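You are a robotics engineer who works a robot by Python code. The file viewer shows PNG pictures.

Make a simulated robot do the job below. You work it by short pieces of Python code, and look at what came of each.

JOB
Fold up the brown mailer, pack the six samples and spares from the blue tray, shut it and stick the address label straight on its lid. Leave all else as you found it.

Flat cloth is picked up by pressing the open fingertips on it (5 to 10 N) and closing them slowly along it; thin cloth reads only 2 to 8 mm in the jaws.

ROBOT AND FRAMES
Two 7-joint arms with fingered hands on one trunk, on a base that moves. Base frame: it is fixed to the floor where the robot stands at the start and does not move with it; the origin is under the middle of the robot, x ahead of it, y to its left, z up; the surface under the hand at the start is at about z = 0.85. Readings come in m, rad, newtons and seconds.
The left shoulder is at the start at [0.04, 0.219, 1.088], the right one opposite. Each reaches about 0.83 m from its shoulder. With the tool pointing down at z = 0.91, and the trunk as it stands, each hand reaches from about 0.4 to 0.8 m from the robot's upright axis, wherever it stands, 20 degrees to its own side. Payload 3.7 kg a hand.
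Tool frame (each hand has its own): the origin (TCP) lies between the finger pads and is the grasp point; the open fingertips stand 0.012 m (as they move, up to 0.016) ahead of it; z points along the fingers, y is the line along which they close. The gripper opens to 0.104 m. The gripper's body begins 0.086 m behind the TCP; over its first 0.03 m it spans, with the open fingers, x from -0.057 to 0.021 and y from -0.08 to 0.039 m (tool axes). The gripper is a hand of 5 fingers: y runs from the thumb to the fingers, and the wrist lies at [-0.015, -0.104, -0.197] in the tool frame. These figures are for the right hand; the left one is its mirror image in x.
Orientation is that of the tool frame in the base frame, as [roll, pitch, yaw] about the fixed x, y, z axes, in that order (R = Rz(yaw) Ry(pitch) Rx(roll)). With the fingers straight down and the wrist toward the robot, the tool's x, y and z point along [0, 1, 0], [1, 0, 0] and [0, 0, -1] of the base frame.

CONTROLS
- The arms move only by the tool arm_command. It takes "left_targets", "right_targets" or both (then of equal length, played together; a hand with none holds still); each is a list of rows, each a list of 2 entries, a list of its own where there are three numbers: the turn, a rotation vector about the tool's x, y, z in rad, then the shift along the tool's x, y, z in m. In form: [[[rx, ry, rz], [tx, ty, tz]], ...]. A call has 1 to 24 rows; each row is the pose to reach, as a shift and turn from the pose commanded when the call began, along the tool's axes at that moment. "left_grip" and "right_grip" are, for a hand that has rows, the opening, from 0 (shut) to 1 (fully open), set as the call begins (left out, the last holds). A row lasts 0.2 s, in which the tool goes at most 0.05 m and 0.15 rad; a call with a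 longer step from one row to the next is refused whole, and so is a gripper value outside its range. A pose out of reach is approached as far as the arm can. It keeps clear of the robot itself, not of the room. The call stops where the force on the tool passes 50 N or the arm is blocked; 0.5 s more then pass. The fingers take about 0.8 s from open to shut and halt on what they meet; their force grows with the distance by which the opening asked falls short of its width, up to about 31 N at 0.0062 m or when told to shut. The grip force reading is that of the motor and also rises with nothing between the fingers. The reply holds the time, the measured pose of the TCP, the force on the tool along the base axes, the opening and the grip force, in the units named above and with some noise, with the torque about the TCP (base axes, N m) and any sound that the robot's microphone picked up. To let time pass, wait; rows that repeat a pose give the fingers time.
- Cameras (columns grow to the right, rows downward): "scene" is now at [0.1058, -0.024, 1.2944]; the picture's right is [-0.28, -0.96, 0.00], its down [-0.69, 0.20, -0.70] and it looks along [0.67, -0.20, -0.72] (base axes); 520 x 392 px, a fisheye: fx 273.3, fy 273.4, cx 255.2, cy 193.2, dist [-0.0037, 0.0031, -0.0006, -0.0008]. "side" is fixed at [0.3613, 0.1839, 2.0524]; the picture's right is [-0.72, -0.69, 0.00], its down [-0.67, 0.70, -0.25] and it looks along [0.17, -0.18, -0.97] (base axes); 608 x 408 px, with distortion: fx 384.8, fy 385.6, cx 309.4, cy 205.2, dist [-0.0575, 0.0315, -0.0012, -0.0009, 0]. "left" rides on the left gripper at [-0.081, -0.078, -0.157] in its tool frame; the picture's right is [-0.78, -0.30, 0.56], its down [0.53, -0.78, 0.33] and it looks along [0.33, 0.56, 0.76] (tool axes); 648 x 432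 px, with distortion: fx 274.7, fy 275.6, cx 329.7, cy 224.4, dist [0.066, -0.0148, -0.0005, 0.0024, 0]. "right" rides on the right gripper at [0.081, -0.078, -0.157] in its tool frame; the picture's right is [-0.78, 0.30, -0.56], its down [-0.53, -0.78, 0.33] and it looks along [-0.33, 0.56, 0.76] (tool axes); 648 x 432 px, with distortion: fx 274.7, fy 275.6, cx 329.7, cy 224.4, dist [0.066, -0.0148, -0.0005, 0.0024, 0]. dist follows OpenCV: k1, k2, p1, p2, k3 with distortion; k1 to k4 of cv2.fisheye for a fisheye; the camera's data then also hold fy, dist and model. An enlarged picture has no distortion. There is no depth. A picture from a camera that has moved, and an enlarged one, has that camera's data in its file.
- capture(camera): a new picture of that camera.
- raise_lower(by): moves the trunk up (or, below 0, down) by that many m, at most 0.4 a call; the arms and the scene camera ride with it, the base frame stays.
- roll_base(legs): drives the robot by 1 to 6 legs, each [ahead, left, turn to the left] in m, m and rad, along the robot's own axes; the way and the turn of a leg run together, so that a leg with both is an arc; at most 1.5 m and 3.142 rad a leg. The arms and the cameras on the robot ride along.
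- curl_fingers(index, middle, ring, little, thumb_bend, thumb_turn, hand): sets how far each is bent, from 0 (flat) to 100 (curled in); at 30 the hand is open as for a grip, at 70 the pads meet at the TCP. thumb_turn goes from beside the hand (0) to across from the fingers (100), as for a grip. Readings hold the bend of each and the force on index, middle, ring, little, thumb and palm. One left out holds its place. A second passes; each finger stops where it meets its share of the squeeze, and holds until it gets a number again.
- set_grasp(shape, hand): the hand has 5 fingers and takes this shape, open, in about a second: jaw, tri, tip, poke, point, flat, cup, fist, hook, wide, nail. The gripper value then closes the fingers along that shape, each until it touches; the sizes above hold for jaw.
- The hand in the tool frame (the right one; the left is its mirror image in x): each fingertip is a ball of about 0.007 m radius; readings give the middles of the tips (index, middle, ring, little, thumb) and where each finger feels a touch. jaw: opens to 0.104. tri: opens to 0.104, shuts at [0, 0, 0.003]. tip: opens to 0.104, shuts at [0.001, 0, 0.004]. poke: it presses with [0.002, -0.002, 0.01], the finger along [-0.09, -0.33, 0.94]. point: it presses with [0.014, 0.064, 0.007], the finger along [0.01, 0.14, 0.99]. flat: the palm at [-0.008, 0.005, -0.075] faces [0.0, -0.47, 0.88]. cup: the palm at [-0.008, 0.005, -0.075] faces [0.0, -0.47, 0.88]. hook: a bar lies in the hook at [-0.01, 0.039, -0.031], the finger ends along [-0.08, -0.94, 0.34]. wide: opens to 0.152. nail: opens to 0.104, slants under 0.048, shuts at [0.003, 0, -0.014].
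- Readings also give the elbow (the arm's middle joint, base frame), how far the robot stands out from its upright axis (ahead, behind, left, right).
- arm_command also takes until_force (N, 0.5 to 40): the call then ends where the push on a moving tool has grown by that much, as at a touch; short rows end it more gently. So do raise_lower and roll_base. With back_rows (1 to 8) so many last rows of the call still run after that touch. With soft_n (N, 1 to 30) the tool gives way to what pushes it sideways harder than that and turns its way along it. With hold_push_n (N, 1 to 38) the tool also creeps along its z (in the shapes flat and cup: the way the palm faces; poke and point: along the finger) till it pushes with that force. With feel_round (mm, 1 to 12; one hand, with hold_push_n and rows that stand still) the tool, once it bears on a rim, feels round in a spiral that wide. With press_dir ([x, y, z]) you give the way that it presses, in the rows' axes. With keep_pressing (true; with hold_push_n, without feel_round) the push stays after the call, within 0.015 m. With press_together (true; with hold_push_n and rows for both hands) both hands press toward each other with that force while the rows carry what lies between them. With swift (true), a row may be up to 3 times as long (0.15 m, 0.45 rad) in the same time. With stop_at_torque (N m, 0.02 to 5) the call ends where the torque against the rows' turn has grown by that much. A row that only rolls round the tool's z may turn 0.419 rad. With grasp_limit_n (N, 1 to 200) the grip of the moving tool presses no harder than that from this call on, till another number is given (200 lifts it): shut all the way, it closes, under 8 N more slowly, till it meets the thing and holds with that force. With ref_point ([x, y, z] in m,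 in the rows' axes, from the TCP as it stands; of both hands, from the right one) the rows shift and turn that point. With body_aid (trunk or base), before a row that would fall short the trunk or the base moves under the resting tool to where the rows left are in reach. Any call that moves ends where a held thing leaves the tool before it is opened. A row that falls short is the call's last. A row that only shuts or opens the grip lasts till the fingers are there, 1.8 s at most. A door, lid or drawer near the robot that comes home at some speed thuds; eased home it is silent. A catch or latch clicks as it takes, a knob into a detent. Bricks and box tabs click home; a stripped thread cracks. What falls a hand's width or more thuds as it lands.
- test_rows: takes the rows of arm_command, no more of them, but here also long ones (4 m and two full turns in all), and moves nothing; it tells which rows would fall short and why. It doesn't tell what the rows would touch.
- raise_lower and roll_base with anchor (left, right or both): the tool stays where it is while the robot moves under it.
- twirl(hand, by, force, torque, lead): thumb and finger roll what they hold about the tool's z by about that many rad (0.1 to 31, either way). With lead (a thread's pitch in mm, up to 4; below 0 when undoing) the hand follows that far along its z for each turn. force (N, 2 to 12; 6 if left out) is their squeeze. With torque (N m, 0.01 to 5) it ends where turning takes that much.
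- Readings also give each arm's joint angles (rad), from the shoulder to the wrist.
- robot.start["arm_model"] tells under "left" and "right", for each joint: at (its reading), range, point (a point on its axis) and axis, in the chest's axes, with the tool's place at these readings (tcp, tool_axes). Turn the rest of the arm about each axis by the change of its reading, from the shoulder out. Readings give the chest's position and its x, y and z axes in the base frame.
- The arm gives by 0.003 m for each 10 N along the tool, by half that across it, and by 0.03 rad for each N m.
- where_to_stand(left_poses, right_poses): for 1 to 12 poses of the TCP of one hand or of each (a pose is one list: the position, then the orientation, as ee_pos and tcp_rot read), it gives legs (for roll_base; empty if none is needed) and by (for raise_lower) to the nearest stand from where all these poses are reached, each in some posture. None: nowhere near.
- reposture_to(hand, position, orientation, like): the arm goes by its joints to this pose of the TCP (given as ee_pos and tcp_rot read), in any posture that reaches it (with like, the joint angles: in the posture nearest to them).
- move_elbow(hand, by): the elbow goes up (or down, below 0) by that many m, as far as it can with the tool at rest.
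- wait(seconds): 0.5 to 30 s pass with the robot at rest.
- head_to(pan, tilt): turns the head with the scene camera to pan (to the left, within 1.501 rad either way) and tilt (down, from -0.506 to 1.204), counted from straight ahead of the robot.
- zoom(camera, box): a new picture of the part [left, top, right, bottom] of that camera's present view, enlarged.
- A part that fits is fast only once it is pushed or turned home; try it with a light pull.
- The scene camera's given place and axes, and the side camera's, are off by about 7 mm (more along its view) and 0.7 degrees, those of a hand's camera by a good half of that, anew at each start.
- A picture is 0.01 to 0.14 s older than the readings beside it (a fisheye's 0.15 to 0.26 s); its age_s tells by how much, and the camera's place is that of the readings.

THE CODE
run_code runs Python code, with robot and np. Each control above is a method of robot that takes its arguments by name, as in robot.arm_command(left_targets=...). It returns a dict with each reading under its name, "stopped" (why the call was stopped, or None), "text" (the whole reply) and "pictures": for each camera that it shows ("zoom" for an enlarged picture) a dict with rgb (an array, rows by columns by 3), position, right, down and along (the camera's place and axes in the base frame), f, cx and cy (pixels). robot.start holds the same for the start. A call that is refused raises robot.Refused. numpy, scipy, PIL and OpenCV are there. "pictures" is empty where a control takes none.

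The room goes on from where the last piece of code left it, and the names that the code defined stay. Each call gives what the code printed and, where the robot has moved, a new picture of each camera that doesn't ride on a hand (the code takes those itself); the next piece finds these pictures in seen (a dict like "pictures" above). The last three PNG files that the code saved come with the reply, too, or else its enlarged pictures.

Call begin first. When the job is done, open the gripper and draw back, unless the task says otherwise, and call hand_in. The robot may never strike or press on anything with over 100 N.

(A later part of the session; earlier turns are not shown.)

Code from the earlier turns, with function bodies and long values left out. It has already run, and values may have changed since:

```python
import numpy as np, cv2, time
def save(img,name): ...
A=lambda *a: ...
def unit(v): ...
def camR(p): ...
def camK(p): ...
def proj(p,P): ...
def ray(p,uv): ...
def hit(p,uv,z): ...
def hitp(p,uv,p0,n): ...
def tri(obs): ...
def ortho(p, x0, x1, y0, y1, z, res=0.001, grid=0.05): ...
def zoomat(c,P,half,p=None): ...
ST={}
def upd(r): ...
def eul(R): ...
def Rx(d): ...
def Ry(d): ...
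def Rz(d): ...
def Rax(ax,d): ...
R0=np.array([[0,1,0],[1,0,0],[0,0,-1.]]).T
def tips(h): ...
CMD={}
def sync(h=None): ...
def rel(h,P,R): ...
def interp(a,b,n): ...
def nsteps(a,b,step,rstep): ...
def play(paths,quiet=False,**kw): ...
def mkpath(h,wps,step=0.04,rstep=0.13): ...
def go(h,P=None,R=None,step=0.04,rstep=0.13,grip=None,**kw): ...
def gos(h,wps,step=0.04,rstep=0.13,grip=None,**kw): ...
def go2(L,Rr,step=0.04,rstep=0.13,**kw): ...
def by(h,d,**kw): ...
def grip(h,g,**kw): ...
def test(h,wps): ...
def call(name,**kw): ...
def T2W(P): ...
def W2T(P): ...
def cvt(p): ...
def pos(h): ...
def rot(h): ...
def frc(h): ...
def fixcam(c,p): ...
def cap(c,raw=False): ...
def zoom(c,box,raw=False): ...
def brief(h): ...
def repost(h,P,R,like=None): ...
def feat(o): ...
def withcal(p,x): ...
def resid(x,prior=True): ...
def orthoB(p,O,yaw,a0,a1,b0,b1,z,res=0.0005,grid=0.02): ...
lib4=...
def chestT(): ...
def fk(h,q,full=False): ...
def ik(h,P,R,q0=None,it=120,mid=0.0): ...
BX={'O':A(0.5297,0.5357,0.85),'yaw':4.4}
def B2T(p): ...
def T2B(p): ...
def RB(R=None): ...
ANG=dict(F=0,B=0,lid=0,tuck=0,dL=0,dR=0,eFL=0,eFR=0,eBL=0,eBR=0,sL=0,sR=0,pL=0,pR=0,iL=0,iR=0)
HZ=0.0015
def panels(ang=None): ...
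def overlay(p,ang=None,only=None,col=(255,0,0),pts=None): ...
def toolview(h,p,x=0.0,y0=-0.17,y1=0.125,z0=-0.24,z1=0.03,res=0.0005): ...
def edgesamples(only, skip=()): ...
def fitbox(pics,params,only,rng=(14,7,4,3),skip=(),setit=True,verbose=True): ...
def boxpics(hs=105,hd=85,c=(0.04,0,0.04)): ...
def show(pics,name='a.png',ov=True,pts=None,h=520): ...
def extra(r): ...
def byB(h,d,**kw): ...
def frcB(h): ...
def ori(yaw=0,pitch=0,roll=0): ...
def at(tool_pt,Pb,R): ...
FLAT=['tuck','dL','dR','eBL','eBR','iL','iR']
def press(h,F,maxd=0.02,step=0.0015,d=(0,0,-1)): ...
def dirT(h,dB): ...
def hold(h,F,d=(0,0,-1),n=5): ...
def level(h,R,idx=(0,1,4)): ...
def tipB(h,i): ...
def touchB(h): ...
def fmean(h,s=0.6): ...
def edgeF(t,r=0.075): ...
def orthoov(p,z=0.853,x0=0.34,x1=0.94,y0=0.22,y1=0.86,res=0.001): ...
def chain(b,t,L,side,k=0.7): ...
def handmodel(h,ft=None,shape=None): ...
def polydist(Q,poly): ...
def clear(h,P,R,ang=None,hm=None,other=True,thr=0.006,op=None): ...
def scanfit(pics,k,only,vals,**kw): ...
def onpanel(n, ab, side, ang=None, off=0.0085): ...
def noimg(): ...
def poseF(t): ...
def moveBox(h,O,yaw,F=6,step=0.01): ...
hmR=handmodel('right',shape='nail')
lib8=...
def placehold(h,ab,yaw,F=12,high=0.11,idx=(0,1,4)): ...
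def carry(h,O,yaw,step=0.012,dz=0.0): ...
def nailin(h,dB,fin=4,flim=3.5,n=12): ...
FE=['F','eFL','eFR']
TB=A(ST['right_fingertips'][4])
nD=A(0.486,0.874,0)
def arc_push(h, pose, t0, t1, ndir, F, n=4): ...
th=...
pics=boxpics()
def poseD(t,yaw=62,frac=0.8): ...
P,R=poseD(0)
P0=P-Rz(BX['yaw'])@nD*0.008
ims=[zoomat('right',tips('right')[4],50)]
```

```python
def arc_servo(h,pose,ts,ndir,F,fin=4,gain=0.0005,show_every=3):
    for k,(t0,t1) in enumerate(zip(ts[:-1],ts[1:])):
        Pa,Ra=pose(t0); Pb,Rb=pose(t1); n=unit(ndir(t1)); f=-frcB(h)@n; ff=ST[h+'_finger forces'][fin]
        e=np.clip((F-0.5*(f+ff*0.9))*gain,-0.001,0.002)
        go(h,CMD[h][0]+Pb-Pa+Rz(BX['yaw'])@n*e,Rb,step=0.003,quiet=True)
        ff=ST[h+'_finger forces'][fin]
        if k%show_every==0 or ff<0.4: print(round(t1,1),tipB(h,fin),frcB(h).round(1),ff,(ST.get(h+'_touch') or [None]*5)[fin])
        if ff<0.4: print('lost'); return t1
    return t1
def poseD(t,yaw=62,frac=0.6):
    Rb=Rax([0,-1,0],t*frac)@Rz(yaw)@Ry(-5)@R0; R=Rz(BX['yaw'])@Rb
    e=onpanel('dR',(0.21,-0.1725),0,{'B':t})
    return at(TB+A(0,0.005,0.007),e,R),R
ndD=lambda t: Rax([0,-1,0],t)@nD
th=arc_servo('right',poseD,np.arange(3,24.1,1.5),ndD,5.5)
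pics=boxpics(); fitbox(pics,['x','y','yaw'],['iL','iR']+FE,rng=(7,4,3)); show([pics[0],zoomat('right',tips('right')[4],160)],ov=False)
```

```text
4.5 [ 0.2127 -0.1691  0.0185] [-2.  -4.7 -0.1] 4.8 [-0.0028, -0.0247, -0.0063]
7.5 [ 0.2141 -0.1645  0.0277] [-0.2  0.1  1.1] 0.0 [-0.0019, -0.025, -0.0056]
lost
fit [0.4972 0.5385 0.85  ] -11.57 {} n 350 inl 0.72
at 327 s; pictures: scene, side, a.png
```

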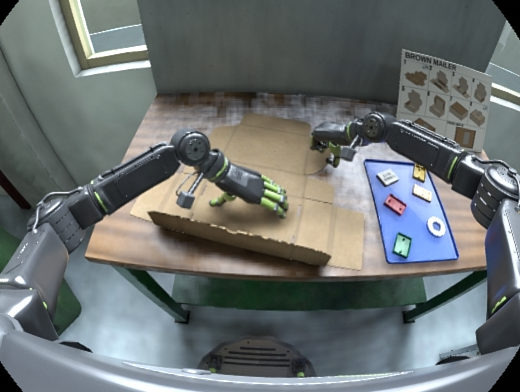

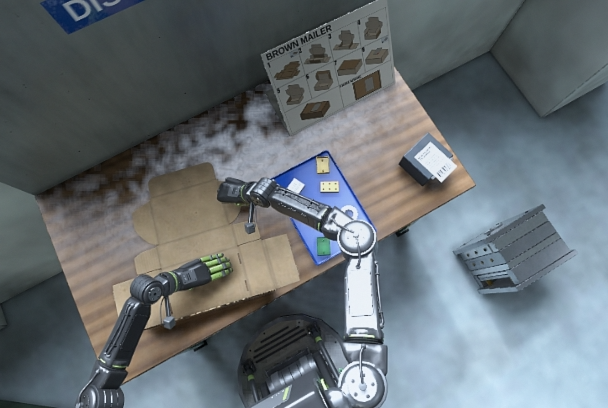

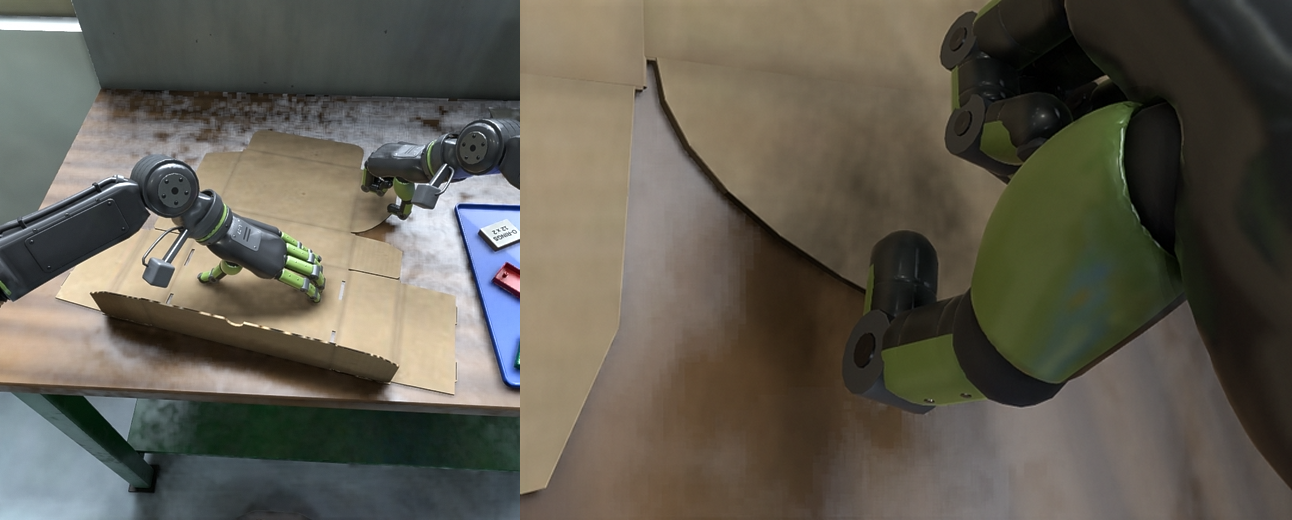

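```python
P,R=poseD(0); P0=P-Rz(BX['yaw'])@nD*0.008
gos('right',[(P0+A(0,0,0.02),R)],step=0.01,quiet=True); go('right',P0+A(0,0,0.003),R,step=0.005)
ims=[zoomat('right',tips('right')[4]+A(-0.01,0.005,-0.005),50)]
nailin('right',nD,flim=4.5)
print(ST.get('right_touch'),ST['right_fingertips'][4])
for k in range(5):
    by('right',A(0,0,0.002)+Rz(BX['yaw'])@nD*0.0004,quiet=True)
    print(k,tipB('right',4),fmean('right'),ST['right_finger forces'][4],ST.get('right_touch'))
ims.append(zoomat('right',tips('right')[4],50)); show(ims,ov=False,h=400)
```

```text
R p=[0.6789 0.3393 0.8498] f=[ 0.1 -0.6 -0.2] gap=0.0339 gf=0.0 ff=[0.0, 0.0, 0.1, 0.1, 0.1, 0.0]
down [ 0.2033 -0.1852  0.0082] [0.0, 0.0, 0.0, 0.1, 0.9, 0.0]
in 7 [ 0.2084 -0.1774  0.0075] [-3.4 -4.8  4.3] [0.1, 0.0, 0.0, 0.0, 7.7, 0.1]
[None, None, None, None, [-0.0011, -0.0273, -0.0071]] [0.0007, -0.0308, -0.0135]
0 [ 0.2078 -0.1768  0.0078] [-1.9  -4.83  2.5 ] 6.2 [None, None, None, None, [-0.0011, -0.0258, -0.0063]]
1 [ 0.2082 -0.1768  0.0082] [-2.21 -3.85  0.4 ] 4.4 [None, None, None, None, [-0.0018, -0.0245, -0.0063]]
2 [ 0.2072 -0.1751  0.0108] [-2.74 -3.92 -0.3 ] 4.5 [None, None, None, None, [-0.0028, -0.0253, -0.0062]]
3 [ 0.2091 -0.1751  0.0117] [-1.   -4.79 -0.6 ] 4.7 [None, None, None, None, [-0.0019, -0.0247, -0.0062]]
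4 [ 0.2076 -0.1752  0.0143] [-1.32 -4.62 -1.3 ] 4.7 [None, None, None, None, [-0.0017, -0.025, -0.0055]]
at 340 s; pictures: scene, side, a.png
```

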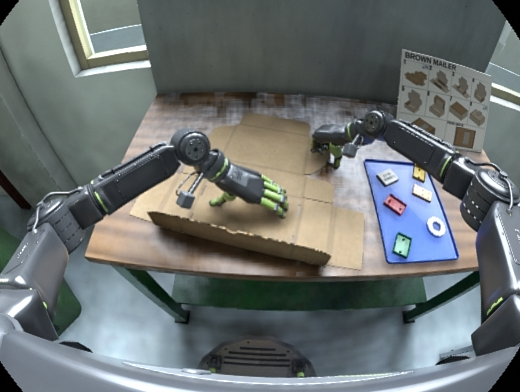

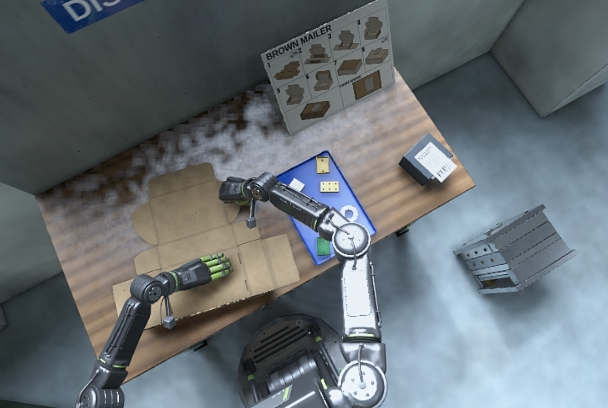

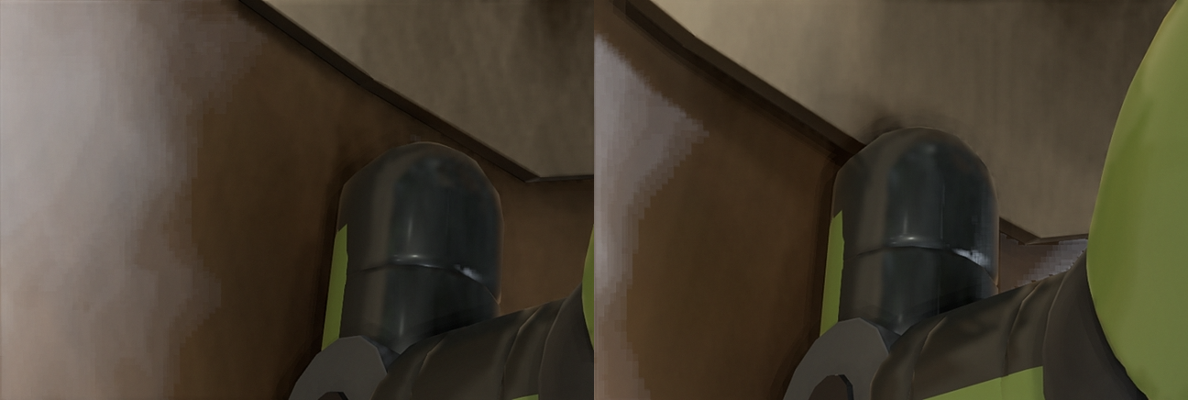

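```python
by('right',A(0,0,-0.005),step=0.002,quiet=True)
by('right',-Rz(BX['yaw'])@nD*0.025+A(0,0,0.004),step=0.005)
sync('left'); by('left',[0,0,0.02],step=0.005,quiet=True); by('left',[0,0,0.09],quiet=True)
call('set_grasp',shape='jaw',hand='left'); grip('left',0.4,quiet=True)
pics=boxpics(); fitbox(pics,['x','y','yaw'],FLAT,rng=(7,4,3)); fitbox(pics,['F'],FE,rng=(7,4,3))
R=ori(0,0); P=B2T([-0.084,-0.005,0.043])
Rup=Rax(Rz(BX['yaw'])@A(0,1,0),7.5); piv=B2T([0.383,0,0]); Pup=piv+Rup@(P-piv)
print(test('left',[(P+A(0,0,0.08),R),(P,R),(Pup,Rup@R)]).split('\n')[0]); print(clear('left',P,R),Pup-P)
gos('left',[(P+A(0,0,0.075),R),(P,R)])
grip('left',0.0,grasp_limit_n=12); call('wait',seconds=0.6)
go('left',Pup,Rup@R,step=0.008)
pics=boxpics(); show([pics[0],zoomat('right',tips('right')[4],160)],ov=False)
```

```text
R p=[0.6733 0.3314 0.8544] f=[ 0.3  0.2 -0.2] gap=0.0338 gf=0.1 ff=[0.0, 0.0, 0.0, 0.0, 0.0, 0.0]
fit [0.4981 0.5389 0.85  ] -11.42 {} n 418 inl 0.89
fit [0.4981 0.5389 0.85  ] -11.42 {'F': np.float64(86.2)} n 192 inl 0.64
every row is in reach
{} [ 0.0094 -0.0019  0.0606]
L p=[0.4111 0.5523 0.8842] f=[-0.4  0.8  0. ] gap=0.0406 gf=0.1 ff=[0.0, 0.1, 0.1, 0.1, 0.1, 0.0]
L p=[0.411  0.5526 0.8842] f=[ 0.4 -0.7  0.3] gap=0.0012 gf=11.7 ff=[3.1, 4.1, 3.0, 0.0, 9.8, 0.1]
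L p=[0.4214 0.5512 0.9459] f=[ 0.8  0.8 -0.5] gap=0.0007 gf=12.5 ff=[4.2, 4.0, 1.9, 0.0, 10.0, 0.0]
at 356 s; pictures: scene, side, a.png
```

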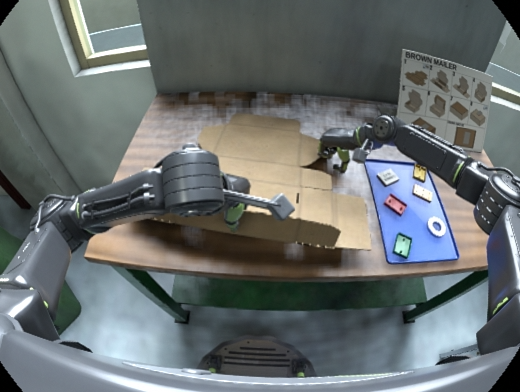

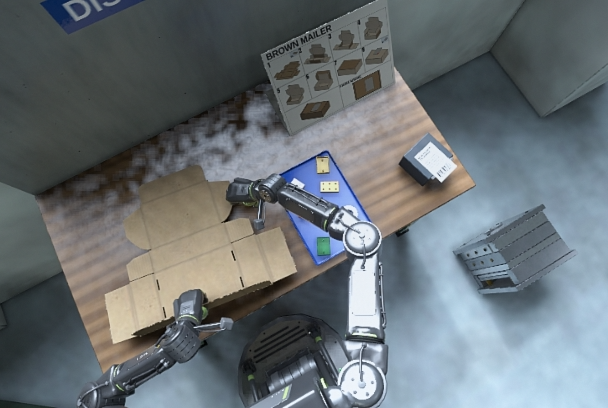

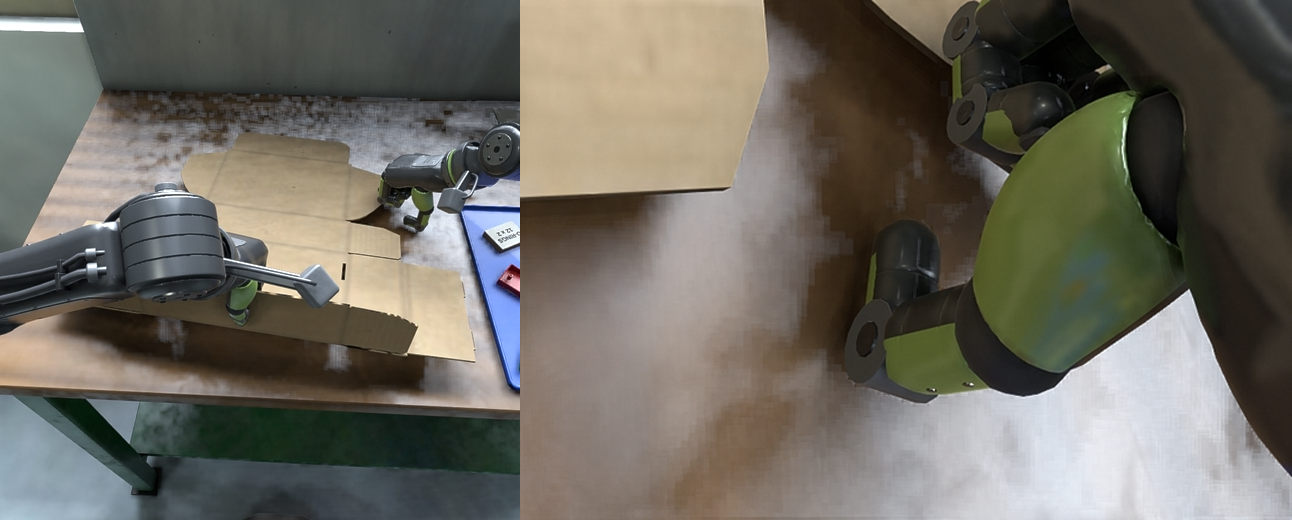

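```python
lib4=lib4.replace("I=(np.eye(3),np.zeros(3))","Rt=Rax((0,1,0),g.get('tilt',0))@Rax((1,0,0),g.get('roll',0)); pv=A(g.get('piv',0.383),0,0); I=(Rt,pv-Rt@pv)")
_b,_a=dict(BX),dict(ANG); open('/workdir/lib4.py','w').write(lib4); exec(lib4); BX.update(_b); ANG.update(_a); ANG['tilt']=7.5; ANG['roll']=0
BX['yaw']=-6.0; BX['O']=BX['O']+A(0,0.008,0)
pics=boxpics()
fitbox(pics,['x','y','yaw'],FLAT,rng=(20,12,7))
fitbox(pics,['x','y','yaw','tilt','roll','B','lid'],FLAT,rng=(10,7,4,3))
print(onpanel('dR',(0.21,-0.1725),0),onpanel('dR',(0.25,-0.18),0),onpanel('eBR',(0.12,-0.2),0)); print(tipB('right',4))
show(pics)
```

```text
fit [0.4923 0.5449 0.85  ] -6.99 {} n 441 inl 0.67
fit [0.4932 0.5446 0.85  ] -6.92 {'tilt': np.float64(7.0), 'roll': np.float64(0.1), 'B': np.float64(-1.4), 'lid': np.float64(2.4)} n 433 inl 0.88
[ 0.2113 -0.1725  0.0215] [ 0.2511 -0.18    0.0172] [ 0.122  -0.2     0.0324]
[ 0.1867 -0.2169  0.0168]
at 356 s; pictures: a.png
```

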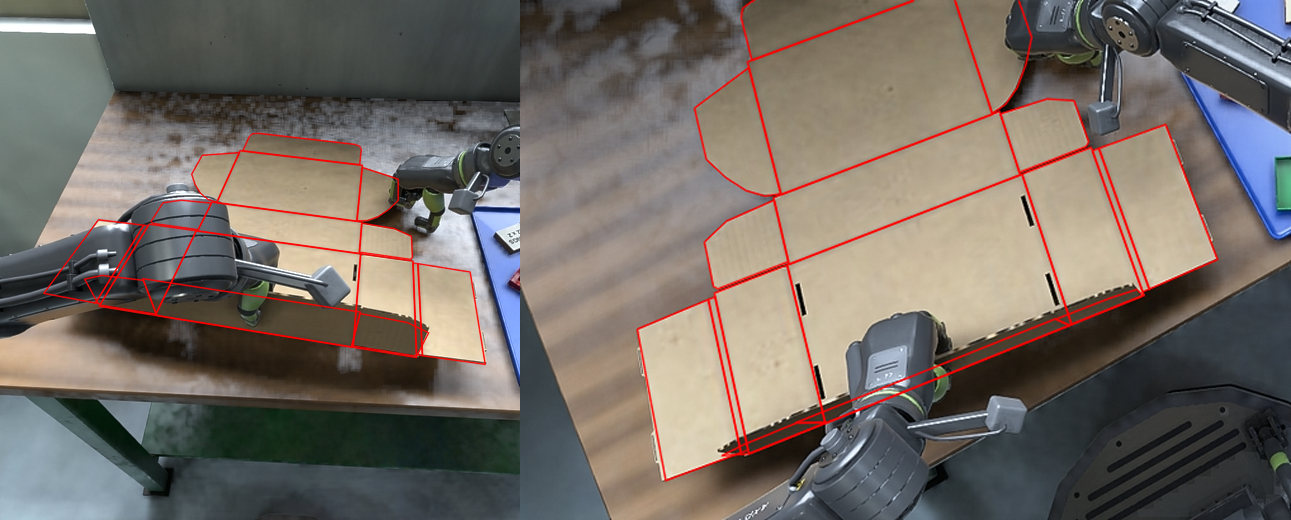

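```python
R=ori(62,11); tb=A(0.2113,-0.1725,0)+nD*0.009+A(0,0,0.0105)
P=at(TB,tb,R); P0=P-Rz(BX['yaw'])@nD*0.04
for Pq in (P0,P): print(clear('right',Pq,R,hm=hmR,thr=0.008))
go('right',P0+A(0,0,0.004),R,step=0.008); go('right',P0,R,step=0.002)
go('right',P,R,step=0.004)
print(tipB('right',4),ST['right_finger forces'])
im1=zoomat('right',tips('right')[4],160)
Rdn=Rax(Rz(BX['yaw'])@A(0,1,0),-7.0); piv=B2T([0.383,0,0]); Pl,Rl=CMD['left']
go('left',piv+Rdn@(Pl-piv)+A(0,0,0.0005),Rdn@Rl,step=0.008)
grip('left',0.35); print(brief('right'))
pics=boxpics(); ANG['tilt']=0; ANG['B']=5; ANG['lid']=0
show([pics[0],im1,zoomat('right',tips('right')[4],160)],ov=False,h=400)
```

```text
{'indexM|dR': -3.3, 'index|dR': -2.3, 'thumbM|table': 0.4, 'thumb|table': 1.4, 'middleM|dR': 2.5, 'middle|dR': 3.5, 'indexP|dR': 6.7}
{'indexM|dR': -1.4, 'index|dR': -0.4, 'thumbM|table': 0.4, 'thumb|table': 1.4, 'thumb|dR': 1.5, 'thumbM|dR': 4.2, 'middleM|dR': 4.5, 'middle|dR': 5.5, 'thumbP|dR': 6.3, 'indexM|lid': 6.7}
R p=[0.6821 0.3477 0.8559] f=[ 0.7 -0.1  0.2] gap=0.0338 gf=0.0 ff=[0.1, 0.1, 0.1, 0.0, 0.0, 0.0]
R p=[0.6826 0.3478 0.8531] f=[ 0.1 -0.5  0.2] gap=0.0338 gf=0.0 ff=[0.0, 0.1, 0.0, 0.0, 0.0, 0.0]
R p=[0.7061 0.3782 0.852 ] f=[ 0.3  0.6 -0.4] gap=0.0338 gf=0.1 ff=[0.0, 0.0, 0.0, 0.1, 0.1, 0.0]
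[ 0.2157 -0.1674  0.0113] [0.0, 0.0, 0.0, 0.1, 0.1, 0.0]
L p=[0.4128 0.5527 0.8901] f=[-0.4 -0.1  0.3] gap=0.0025 gf=12.8 ff=[3.7, 4.8, 1.4, 0.1, 9.7, 0.0]
L p=[0.4127 0.5525 0.8902] f=[-0.7 -0.5  0.4] gap=0.0375 gf=0.0 ff=[0.0, 0.0, 0.0, 0.0, 0.0, 0.1]
R p=[0.7059 0.3783 0.8518] f=[-0.3 -0.9 -1.2] gap=0.0338 gf=0.1 ff=[0.0, 0.0, 0.0, 0.0, 0.6, 0.0]
at 365 s; pictures: scene, side, a.png
```

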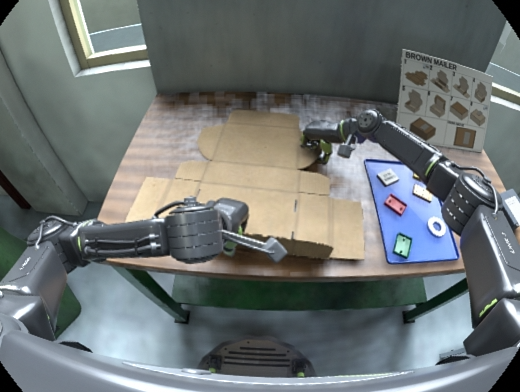

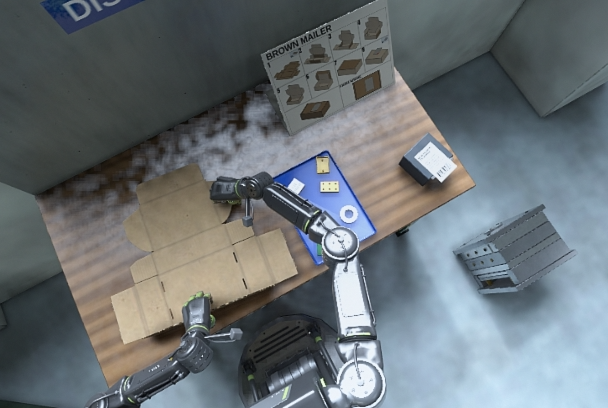

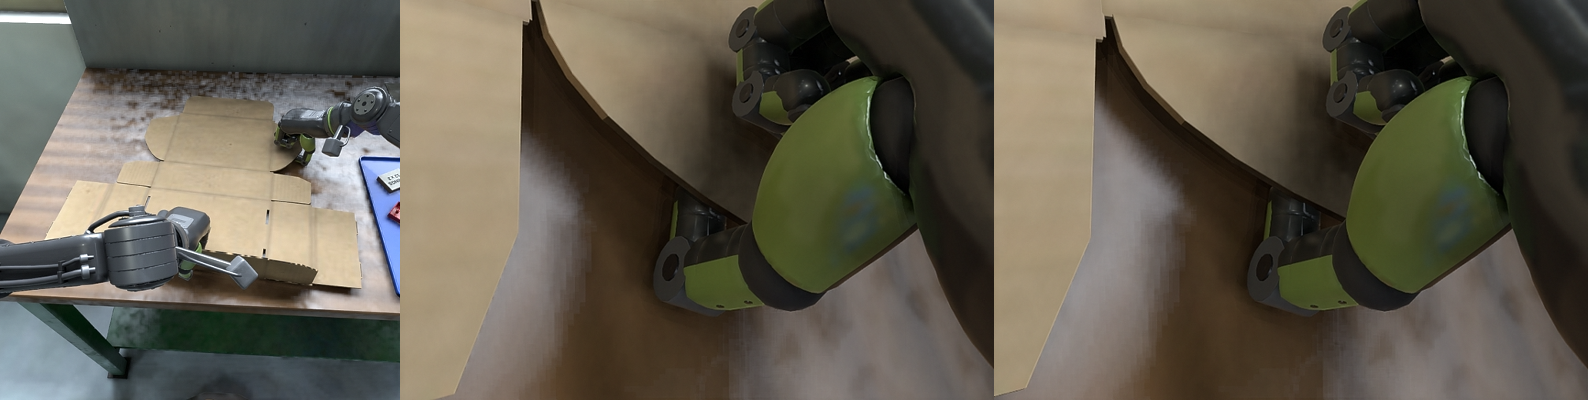

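```python
by('left',[0,0,0.085],step=0.03,quiet=True)
call('set_grasp',shape='wide',hand='left')
placehold('left',(0.012,0.005),-85,F=13,high=0.12)
pics=boxpics(); ANG.update(tilt=0,roll=0,B=4,lid=2,dR=6)
fitbox(pics,['x','y','yaw'],['iL','iR'],rng=(10,7,4,3)); fitbox(pics,['B','lid','dR'],['tuck','dL','dR','eBL','eBR'],rng=(10,7,4,3)); fitbox(pics,['F'],FE,rng=(10,7,4,3))
T=panels()['dR'][1]; print('thumb in flap coords',T[0].T@(tipB('right',4)-T[1]),brief('right'))
show(pics)
```

```text
{'thumb|floor': 0.3, 'index|floor': 1.2, 'middle|floor': 1.2, 'thumb|table': 3.5, 'ring|floor': 4.0, 'index|table': 4.0, 'middle|table': 4.0, 'ring|table': 6.9}
L p=[0.5032 0.5481 0.8442] f=[-1.8  2.  13.9] gap=0.1518 gf=0.2 ff=[1.2, 7.6, 0.0, 0.1, 4.8, 0.0]
fit [0.4936 0.5448 0.85  ] -6.3 {} n 158 inl 0.8
fit [0.4936 0.5448 0.85  ] -6.3 {'B': np.float64(6.2), 'lid': np.float64(-1.0), 'dR': np.float64(9.9)} n 265 inl 0.92
fit [0.4936 0.5448 0.85  ] -6.3 {'F': np.float64(87.9)} n 195 inl 0.67
thumb in flap coords [ 0.2138 -0.1673 -0.0101] R p=[0.7061 0.3797 0.853 ] f=[-1.  -0.5 -0.3] gap=0.0339 gf=0.5 ff=[0.0, 0.1, 0.0, 0.0, 1.1, 0.1]
at 373 s; pictures: scene, side, a.png
```

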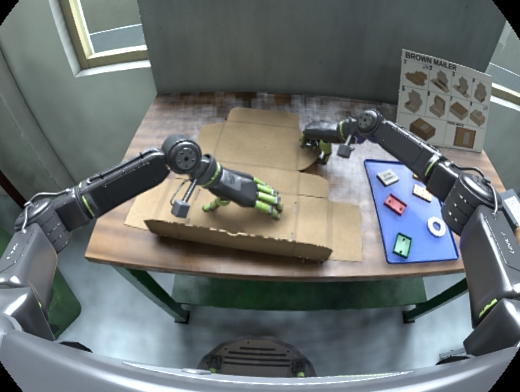

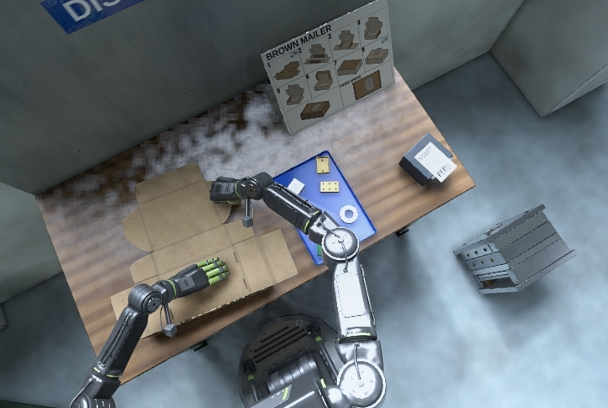

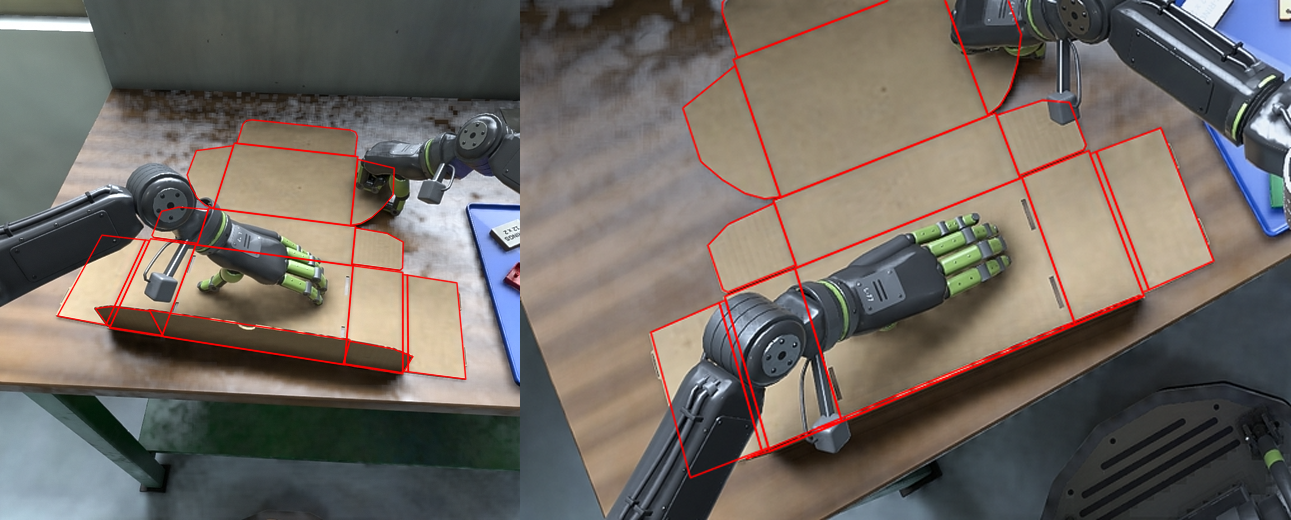

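```python
def angD(t): return {'B':t,'lid':np.interp(t,[6,25],[-1,12]),'dR':np.interp(t,[6,25],[10,20])}
def poseD(t):
    g=angD(t); a=np.interp(t,[6,10,26],[0.214,0.218,0.262]); b=np.interp(a,[0.214,0.23],[-0.1665,-0.168])
    Rb=Rax([0,-1,0],(t-6+g['lid']+1)*0.8)@Rz(np.interp(t,[6,26],[62,72]))@Ry(-np.interp(t,[6,26],[11,5]))@R0; R=Rz(BX['yaw'])@Rb
    return at(TB,onpanel('dR',(a,b),-1,g,off=0.0105),R),R
for t in (6,15,26,45,62): print(t,clear('right',*poseD(t),angD(t),hm=hmR,thr=0.003))
print(test('right',[poseD(t) for t in (6,10,15,20,26,45,62)]).split('\n')[0],poseD(6)[0]-CMD['right'][0])
for t0,t1 in ((6,14),(14,26)):
    gos('right',[poseD(t) for t in np.linspace(t0,t1,9)[1:]],quiet=True)
    print(t1,tipB('right',4),fmean('right'),ST['right_finger forces'],frcB('left').round(1))
pics=boxpics(); ANG.update(angD(26))
fitbox(pics,['x','y','yaw'],['iL','iR'],rng=(7,4,3)); scanfit(pics,'B',['eBL','eBR'],np.arange(0,50,1.0)); scanfit(pics,'lid',['tuck','dL'],np.arange(-10,40,1.0)); scanfit(pics,'dR',['dR'],np.arange(0,70,1.0))
show(pics)
```

```text
6 {'indexM|dR': 1.5, 'thumb|dR': 1.5, 'index|dR': 2.5, 'thumbM|table': 2.8}
15 {'thumbM|dR': 1.5, 'thumb|dR': 1.5, 'indexM|dR': 2.1}
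26 {'thumb|dR': 1.5, 'thumbM|dR': 2.9, 'middleM|dR': 3.0}
45 {'middleM|dR': 1.5, 'thumb|dR': 1.5, 'ringM|dR': 2.0, 'middle|dR': 2.5, 'indexM|dR': 2.6, 'thumbM|dR': 2.9, 'ring|dR': 3.0}
62 {'middleM|dR': 0.1, 'ringM|dR': 0.5, 'middle|dR': 1.1, 'thumb|dR': 1.5, 'ring|dR': 1.5, 'indexM|dR': 2.0, 'thumbM|dR': 2.9}
every row is in reach [-0.0003 -0.0001  0.0024]
14 [ 0.2205 -0.1695  0.046 ] [ 0.09 -0.94 -1.9 ] [0.0, 0.0, 0.0, 0.0, 2.0, 0.0] [-0.9  0.8 13.6]
26 [ 0.2251 -0.1699  0.1058] [ 0.1   0.26 -2.5 ] [0.1, 0.1, 0.0, 0.0, 1.9, 0.0] [-0.9 -1.3 12.2]
fit [0.4936 0.5448 0.85  ] -6.29 {} n 160 inl 0.79
scan B 24.0 0.8 median 0.736
scan lid 5.0 0.756 median 0.334
scan dR 40.0 0.78 median 0.522
at 379 s; pictures: scene, side, a.png
```

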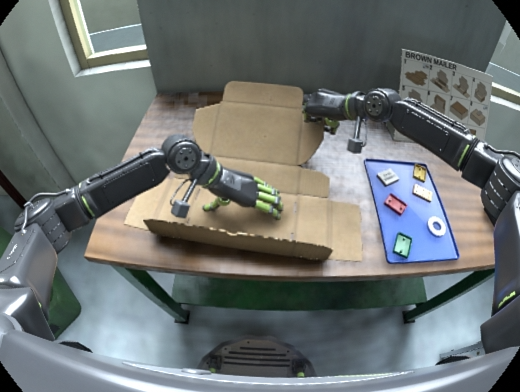

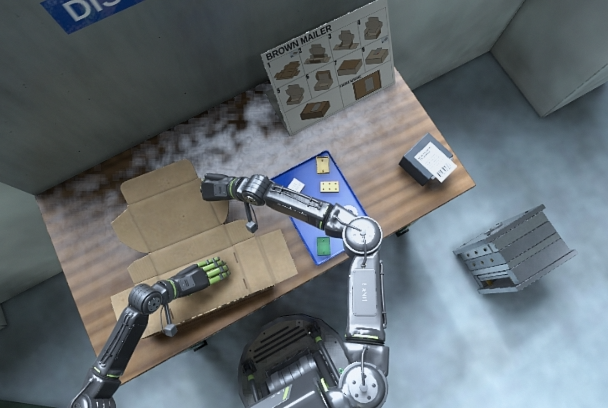

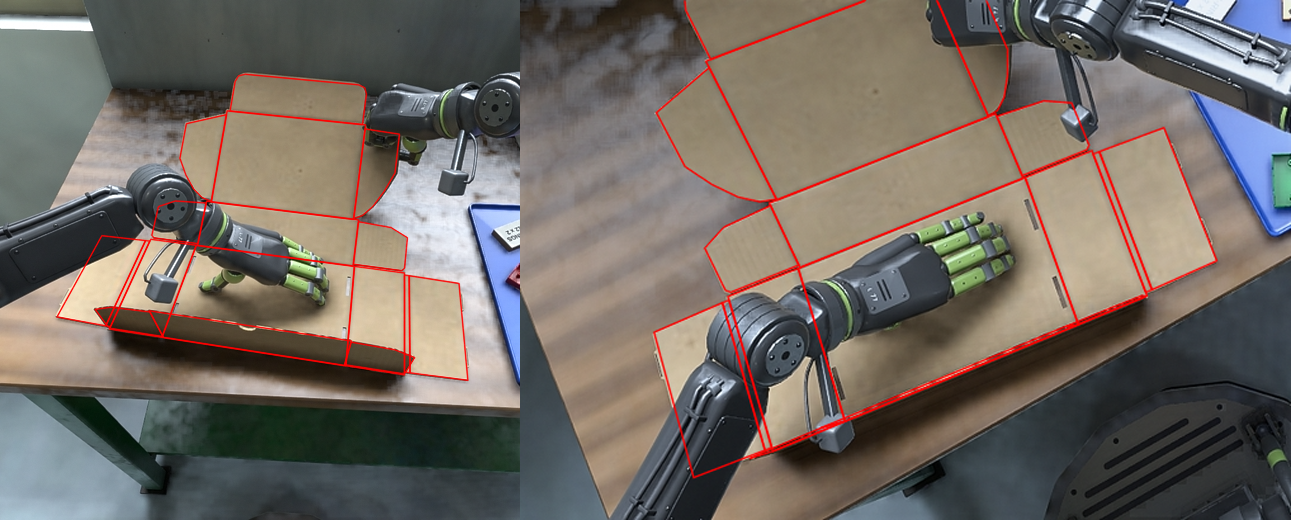

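```python
fitbox(pics,['B','lid','dR'],['tuck','dL','dR','eBL','eBR'],rng=(5,3))
T=panels()['dR'][1]; fc=T[0].T@(tipB('right',4)-T[1]); print('thumb in flap coords',fc,ST.get('right_touch'))
t_0=ANG['B']; g0=dict(ANG); Rc=CMD['right'][1]; Pc=CMD['right'][0]
def angD(t): return {'B':t,'lid':g0['lid'],'dR':g0['dR']+(t-t_0)*0.1}
def poseD(t):
    g=angD(t); a=np.interp(t,[t_0,t_0+12],[fc[0],0.275]); b=np.interp(t,[t_0,t_0+12],[fc[1],max(fc[1],-0.170)])
    R=Rax(Rz(BX['yaw'])@A(0,-1,0),(t-t_0)*0.85)@Rc
    return at(TB,onpanel('dR',(a,b),-1,g,off=HZ-fc[2]),R),R
for t in (t_0,45,62): print(t,clear('right',*poseD(t),angD(t),hm=hmR,thr=0.003))
print(test('right',[poseD(t) for t in (30,45,62)]).split('\n')[0],poseD(t_0)[0]-CMD['right'][0])
for t0,t1 in ((t_0,34),(34,46),(46,60)):
    gos('right',[poseD(t) for t in np.linspace(t0,t1,7)[1:]],quiet=True)
    print(t1,tipB('right',4),fmean('right'),ST['right_finger forces'],frcB('left').round(1))
    if ST['right_finger forces'][4]<0.4: break
pics=boxpics(c=(0.08,0,0.08)); ANG.update(angD(t1))
scanfit(pics,'B',['eBL','eBR','tuck','dL'],np.arange(0,70,1.0)); scanfit(pics,'lid',['tuck','dL'],np.arange(-10,40,1.0)); scanfit(pics,'dR',['dR'],np.arange(0,90,1.0))
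show(pics)
```

```text
fit [0.4936 0.5448 0.85  ] -6.29 {'B': np.float64(25.5), 'lid': np.float64(4.7), 'dR': np.float64(35.8)} n 281 inl 0.9
thumb in flap coords [ 0.2586 -0.1739 -0.0112] [None, None, None, None, [0.0027, -0.0257, -0.0189]]
25.496806458926287 {}
45 {}
62 {}
every row is in reach [-0.002  -0.0016  0.0004]
34 [ 0.2174 -0.1683  0.1348] [ 0.41  1.05 -0.2 ] [0.1, 0.0, 0.1, 0.0, 0.0, 0.0] [-1.5 -1.4 12.9]
scan B 0.0 0.744 median 0.519
scan lid 1.0 0.917 median 0.557
scan dR 7.0 0.948 median 0.455
at 381 s; pictures: scene, side, a.png
```

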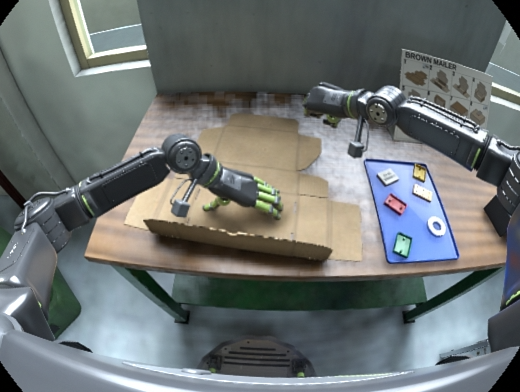

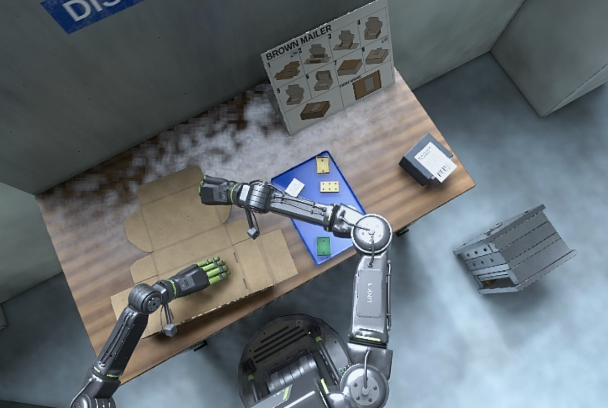

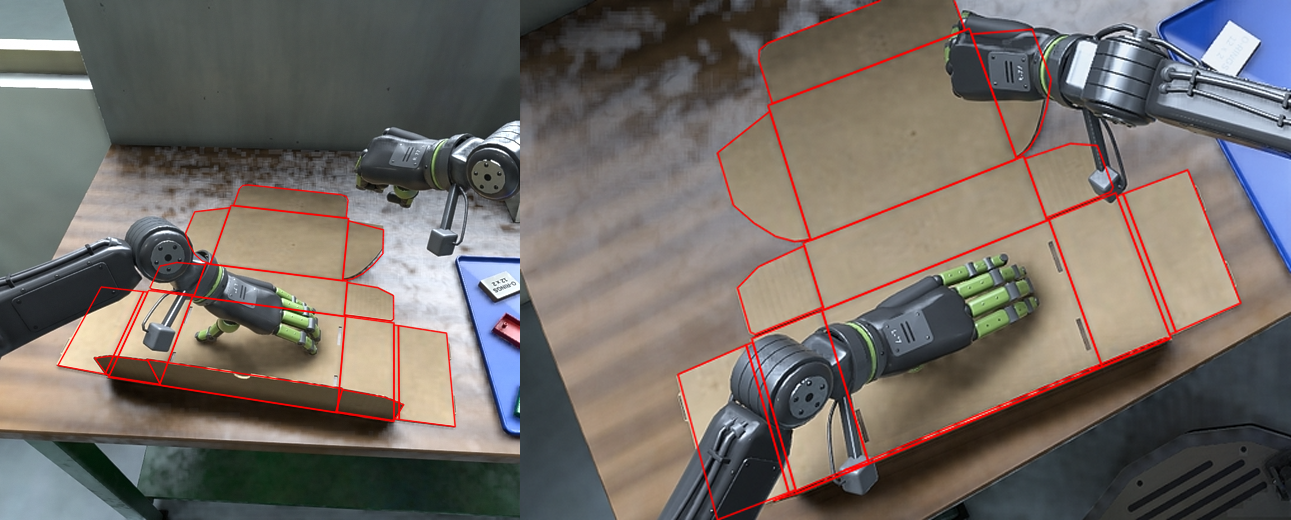

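```python
go('right',A(0.55,0.20,1.05),Rz(50)@R0)
sync('left'); by('left',[0,0,0.02],step=0.005,quiet=True); by('left',[0,0,0.08],quiet=True)
call('set_grasp',shape='flat',hand='right')
call('roll_base',legs=[[0,0,np.radians(20)]],anchor='left'); sync()
call('raise_lower',by=-0.05,anchor='both'); sync()
call('head_to',pan=-0.30,tilt=0.85); call('wait',seconds=0.5)
print(ST['robot x, y, heading'],W2T(ST['chest position']),ST['right_fingertips'],pos('right'),pos('left'))
pics=boxpics(); fitbox(pics,['x','y','yaw'],['iL','iR','eBL','eBR'],rng=(7,4,3)); fitbox(pics,['B','lid','dR'],['tuck','dL','dR','eBL','eBR'],rng=(7,4,3))
show(pics)
TM=A(ST['right_fingertips'][1])
for yaw in (70,80,90):
    R=ori(yaw,23); Pq=at(TM,[0.25,-0.085,0.009],R)
    print(yaw,test('right',[(at(TM,[0.25,-0.2,0.009],R),R),(Pq,R)]).split('\n')[0],clear('right',Pq,R,{'B':8,'lid':0,'dR':22},other=False,thr=0.012))
```

```text
R p=[0.55   0.1992 1.0531] f=[ 0.2  0.5 -0.2] gap=0.0342 gf=0.0 ff=[0.0, 0.0, 0.0, 0.0, 0.0, 0.1]
[0.195, 0.4522, 0.042] [0.0537 0.4904 1.1515] [[0.012, 0.0963, -0.0242], [-0.0108, 0.1051, -0.0193], [-0.0323, 0.0973, -0.0237], [-0.0555, 0.0749, -0.0361], [0.0395, 0.0566, -0.0471]] [0.6204 0.3852 1.0521] [0.5035 0.5455 0.9402]
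fit [0.4946 0.5453 0.85  ] -6.47 {} n 269 inl 0.78
fit [0.4946 0.5453 0.85  ] -6.47 {'B': np.float64(1.0), 'lid': np.float64(-1.0), 'dR': np.float64(15.2)} n 270 inl 0.9
70 every row is in reach {'palm|dR': -12.7, 'middleP|dR': -9.9, 'indexP|dR': -9.7, 'ringM|dR': -9.3, 'ringP|dR': -9.2, 'middleM|lid': -9.0, 'indexM|lid': -7.3, 'middleM|dR': -7.0, 'thumb|dR': -7.0, 'index|lid': -6.3, 'ringM|lid': -6.1, 'littleP|dR': -5.4, 'littleM|dR': -4.9, 'ring|lid': -4.1, 'thumb|lid': -4.0, 'ring|dR': -3.5, 'middle|lid': -2.9, 'thumbM|dR': -0.2, 'middleP|lid': 0.6, 'indexM|dR': 0.7, 'little|dR': 1.9, 'middle|table': 2.0, 'ring|table': 3.0, 'index|table': 3.1, 'thumbP|table': 3.4, 'indexP|lid': 5.6, 'little|table': 5.7, 'thumb|table': 8.1, 'thumbM|table': 8.2, 'middle|dR': 8.3, 'index|dR': 8.4, 'thumbP|dR': 9.8, 'middleM|table': 10.8, 'ringP|lid': 11.7}
80 every row is in reach {'middleP|dR': -9.9, 'ringP|dR': -9.9, 'middleM|lid': -9.4, 'ringM|dR': -9.4, 'indexP|dR': -8.9, 'palm|dR': -8.8, 'middleM|dR': -8.4, 'indexM|lid': -7.7, 'ringM|lid': -7.3, 'index|lid': -6.7, 'littleP|dR': -5.2, 'littleM|dR': -4.7, 'ring|lid': -3.4, 'middle|lid': -2.6, 'indexM|dR': -2.1, 'thumb|dR': -2.0, 'ring|dR': -1.5, 'little|dR': 1.1, 'middleP|lid': 1.6, 'middle|table': 2.0, 'ring|table': 3.0, 'index|table': 3.1, 'thumbP|table': 3.4, 'index|dR': 3.6, 'thumbM|dR': 5.2, 'little|table': 5.7, 'thumb|lid': 7.0, 'indexP|lid': 7.6, 'middle|dR': 7.7, 'thumb|table': 8.1, 'thumbM|table': 8.2, 'little|lid': 10.0, 'littleM|lid': 10.0, 'ringP|lid': 10.2, 'middleM|table': 10.8}
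90 right hand would fall short: row 1 (row 1: the arm is stretched; short by 0.011 m and 0.017 rad; another posture of the arm reaches the last pose; with body_aid the robot looks for a place from which the rows are in reach) {'ringP|dR': -10.0, 'middleP|dR': -9.8, 'ringM|dR': -9.5, 'middleM|dR': -9.4, 'indexP|dR': -9.4, 'middleM|lid': -8.7, 'indexM|lid': -8.2, 'index|lid': -7.2, 'ringM|lid': -6.9, 'palm|dR': -6.2, 'littleP|dR': -5.8, 'littleM|dR': -5.3, 'indexM|dR': -4.9, 'ring|lid': -2.9, 'middle|lid': -2.2, 'index|dR': -0.6, 'little|dR': -0.3, 'ring|dR': 1.3, 'middleP|lid': 1.8, 'middle|table': 2.0, 'thumb|dR': 2.8, 'ring|table': 3.0, 'index|table': 3.1, 'thumbP|table': 3.4, 'littleM|lid': 3.7, 'little|lid': 4.7, 'little|table': 5.7, 'ringP|lid': 7.4, 'middle|dR': 7.6, 'thumb|table': 8.1, 'thumbM|table': 8.2, 'indexP|lid': 10.0, 'thumbM|dR': 10.1, 'middleM|table': 10.8}
at 393 s; pictures: scene, side, a.png
```

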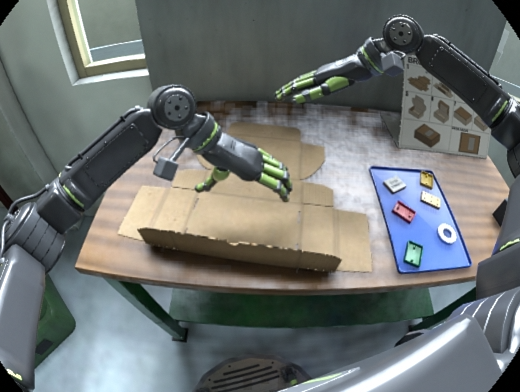

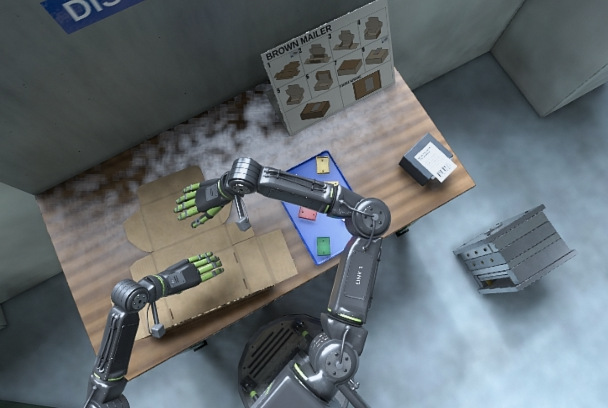

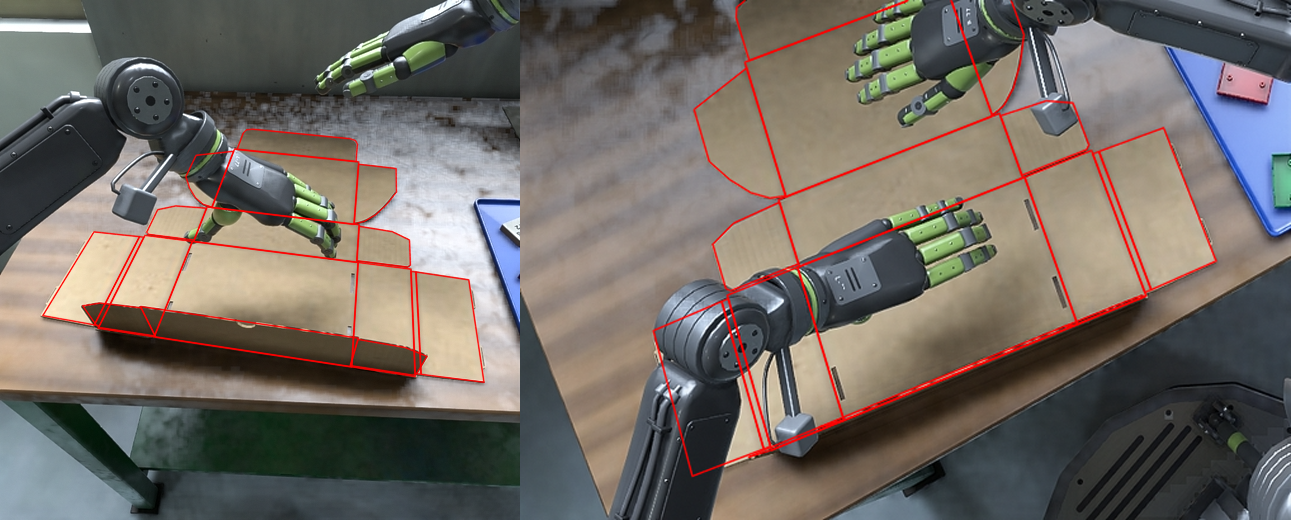

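```python
def cl(*a,n=5,**k):
    d=clear(*a,**k); return dict(list(d.items())[:n])
placehold('left',(0.0,0.005),-85,F=15,high=0.06)
R=ori(80,23); dI=Rz(80)@A(1,0,0)
tipF=A(0.25,-0.082,0.0095)
Pa=at(TM,tipF-dI*0.125,R)
print(cl('right',Pa,R,thr=0.008))
gos('right',[(Pa+A(0,0,0.10),R),(Pa+A(0,0,0.02),R)],quiet=True); go('right',Pa,R,step=0.005)
print(T2B(tips('right')))
for s,dz in ((0.09,0),(0.06,0),(0.035,0.002),(0.015,0.008),(0.0,0.014)):
    go('right',at(TM,tipF-dI*s+A(0,0,dz),R),R,step=0.005,quiet=True); print(s,tipB('right',1),frcB('right').round(1),ST['right_finger forces'])
    if np.linalg.norm(frcB('right'))>7: break
pics=boxpics(c=(0.08,0,0.05)); fitbox(pics,['x','y','yaw'],['iL','iR'],rng=(7,4,3))
scanfit(pics,'B',['eBL','eBR','tuck','dL'],np.arange(0,40,1.0)); scanfit(pics,'dR',['dR'],np.arange(0,90,1.0)); fitbox(pics,['B','lid','dR'],['tuck','dL','dR','eBL','eBR'],rng=(7,4,3))
show([pics[0],zoomat('right',tips('right')[1],200)],ov=False)
```

```text
{'thumb|floor': 0.5, 'index|floor': 1.0, 'middle|floor': 1.0, 'thumb|table': 3.5, 'index|table': 4.0, 'middle|table': 4.0, 'ring|floor': 5.4}
L p=[0.4947 0.5489 0.8447] f=[-2.3  3.5 15.7] gap=0.1517 gf=0.0 ff=[0.0, 8.3, 0.0, 0.0, 7.5, 0.1]
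{'middle|table': 2.5, 'ring|table': 3.5, 'index|table': 3.6, 'thumbP|table': 3.9, 'little|table': 6.2}
R p=[0.6617 0.2333 0.8021] f=[-0.9  0.8  0. ] gap=0.0961 gf=0.1 ff=[0.1, 0.0, 0.0, 0.1, 0.3, 0.0]
[[ 0.2035 -0.211   0.0118]
 [ 0.2277 -0.2051  0.0106]
 [ 0.2473 -0.2176  0.0115]
 [ 0.2657 -0.2467  0.0142]
 [ 0.1676 -0.2501  0.0173]]
0.09 [ 0.2337 -0.1685  0.0111] [-0.4 -0.1  0.9] [0.0, 0.2, 0.1, 0.0, 0.0, 0.0]
0.06 [ 0.2385 -0.1392  0.0103] [ 0.4 -0.8 -0.8] [0.0, 0.4, 0.0, 0.0, 0.0, 0.0]
0.035 [ 0.2426 -0.1153  0.0117] [ 0.2 -0.8 -1.3] [0.0, 0.8, 0.0, 0.0, 0.0, 0.0]
0.015 [ 0.2463 -0.0965  0.0186] [ 0.2 -0.1 -1.6] [1.5, 0.1, 0.0, 0.0, 0.0, 0.1]
0.0 [ 0.2509 -0.0803  0.0246] [ 0.4 -1.2 -1.7] [1.5, 0.0, 0.1, 0.0, 0.7, 0.0]
fit [0.4937 0.5446 0.85  ] -6.29 {} n 146 inl 0.88
scan B 20.0 0.857 median 0.56
scan dR 21.0 1.0 median 0.396
fit [0.4937 0.5446 0.85  ] -6.29 {'B': np.float64(20.0), 'lid': np.float64(-1.1), 'dR': np.float64(22.3)} n 321 inl 0.9
at 409 s; pictures: scene, side, a.png
```

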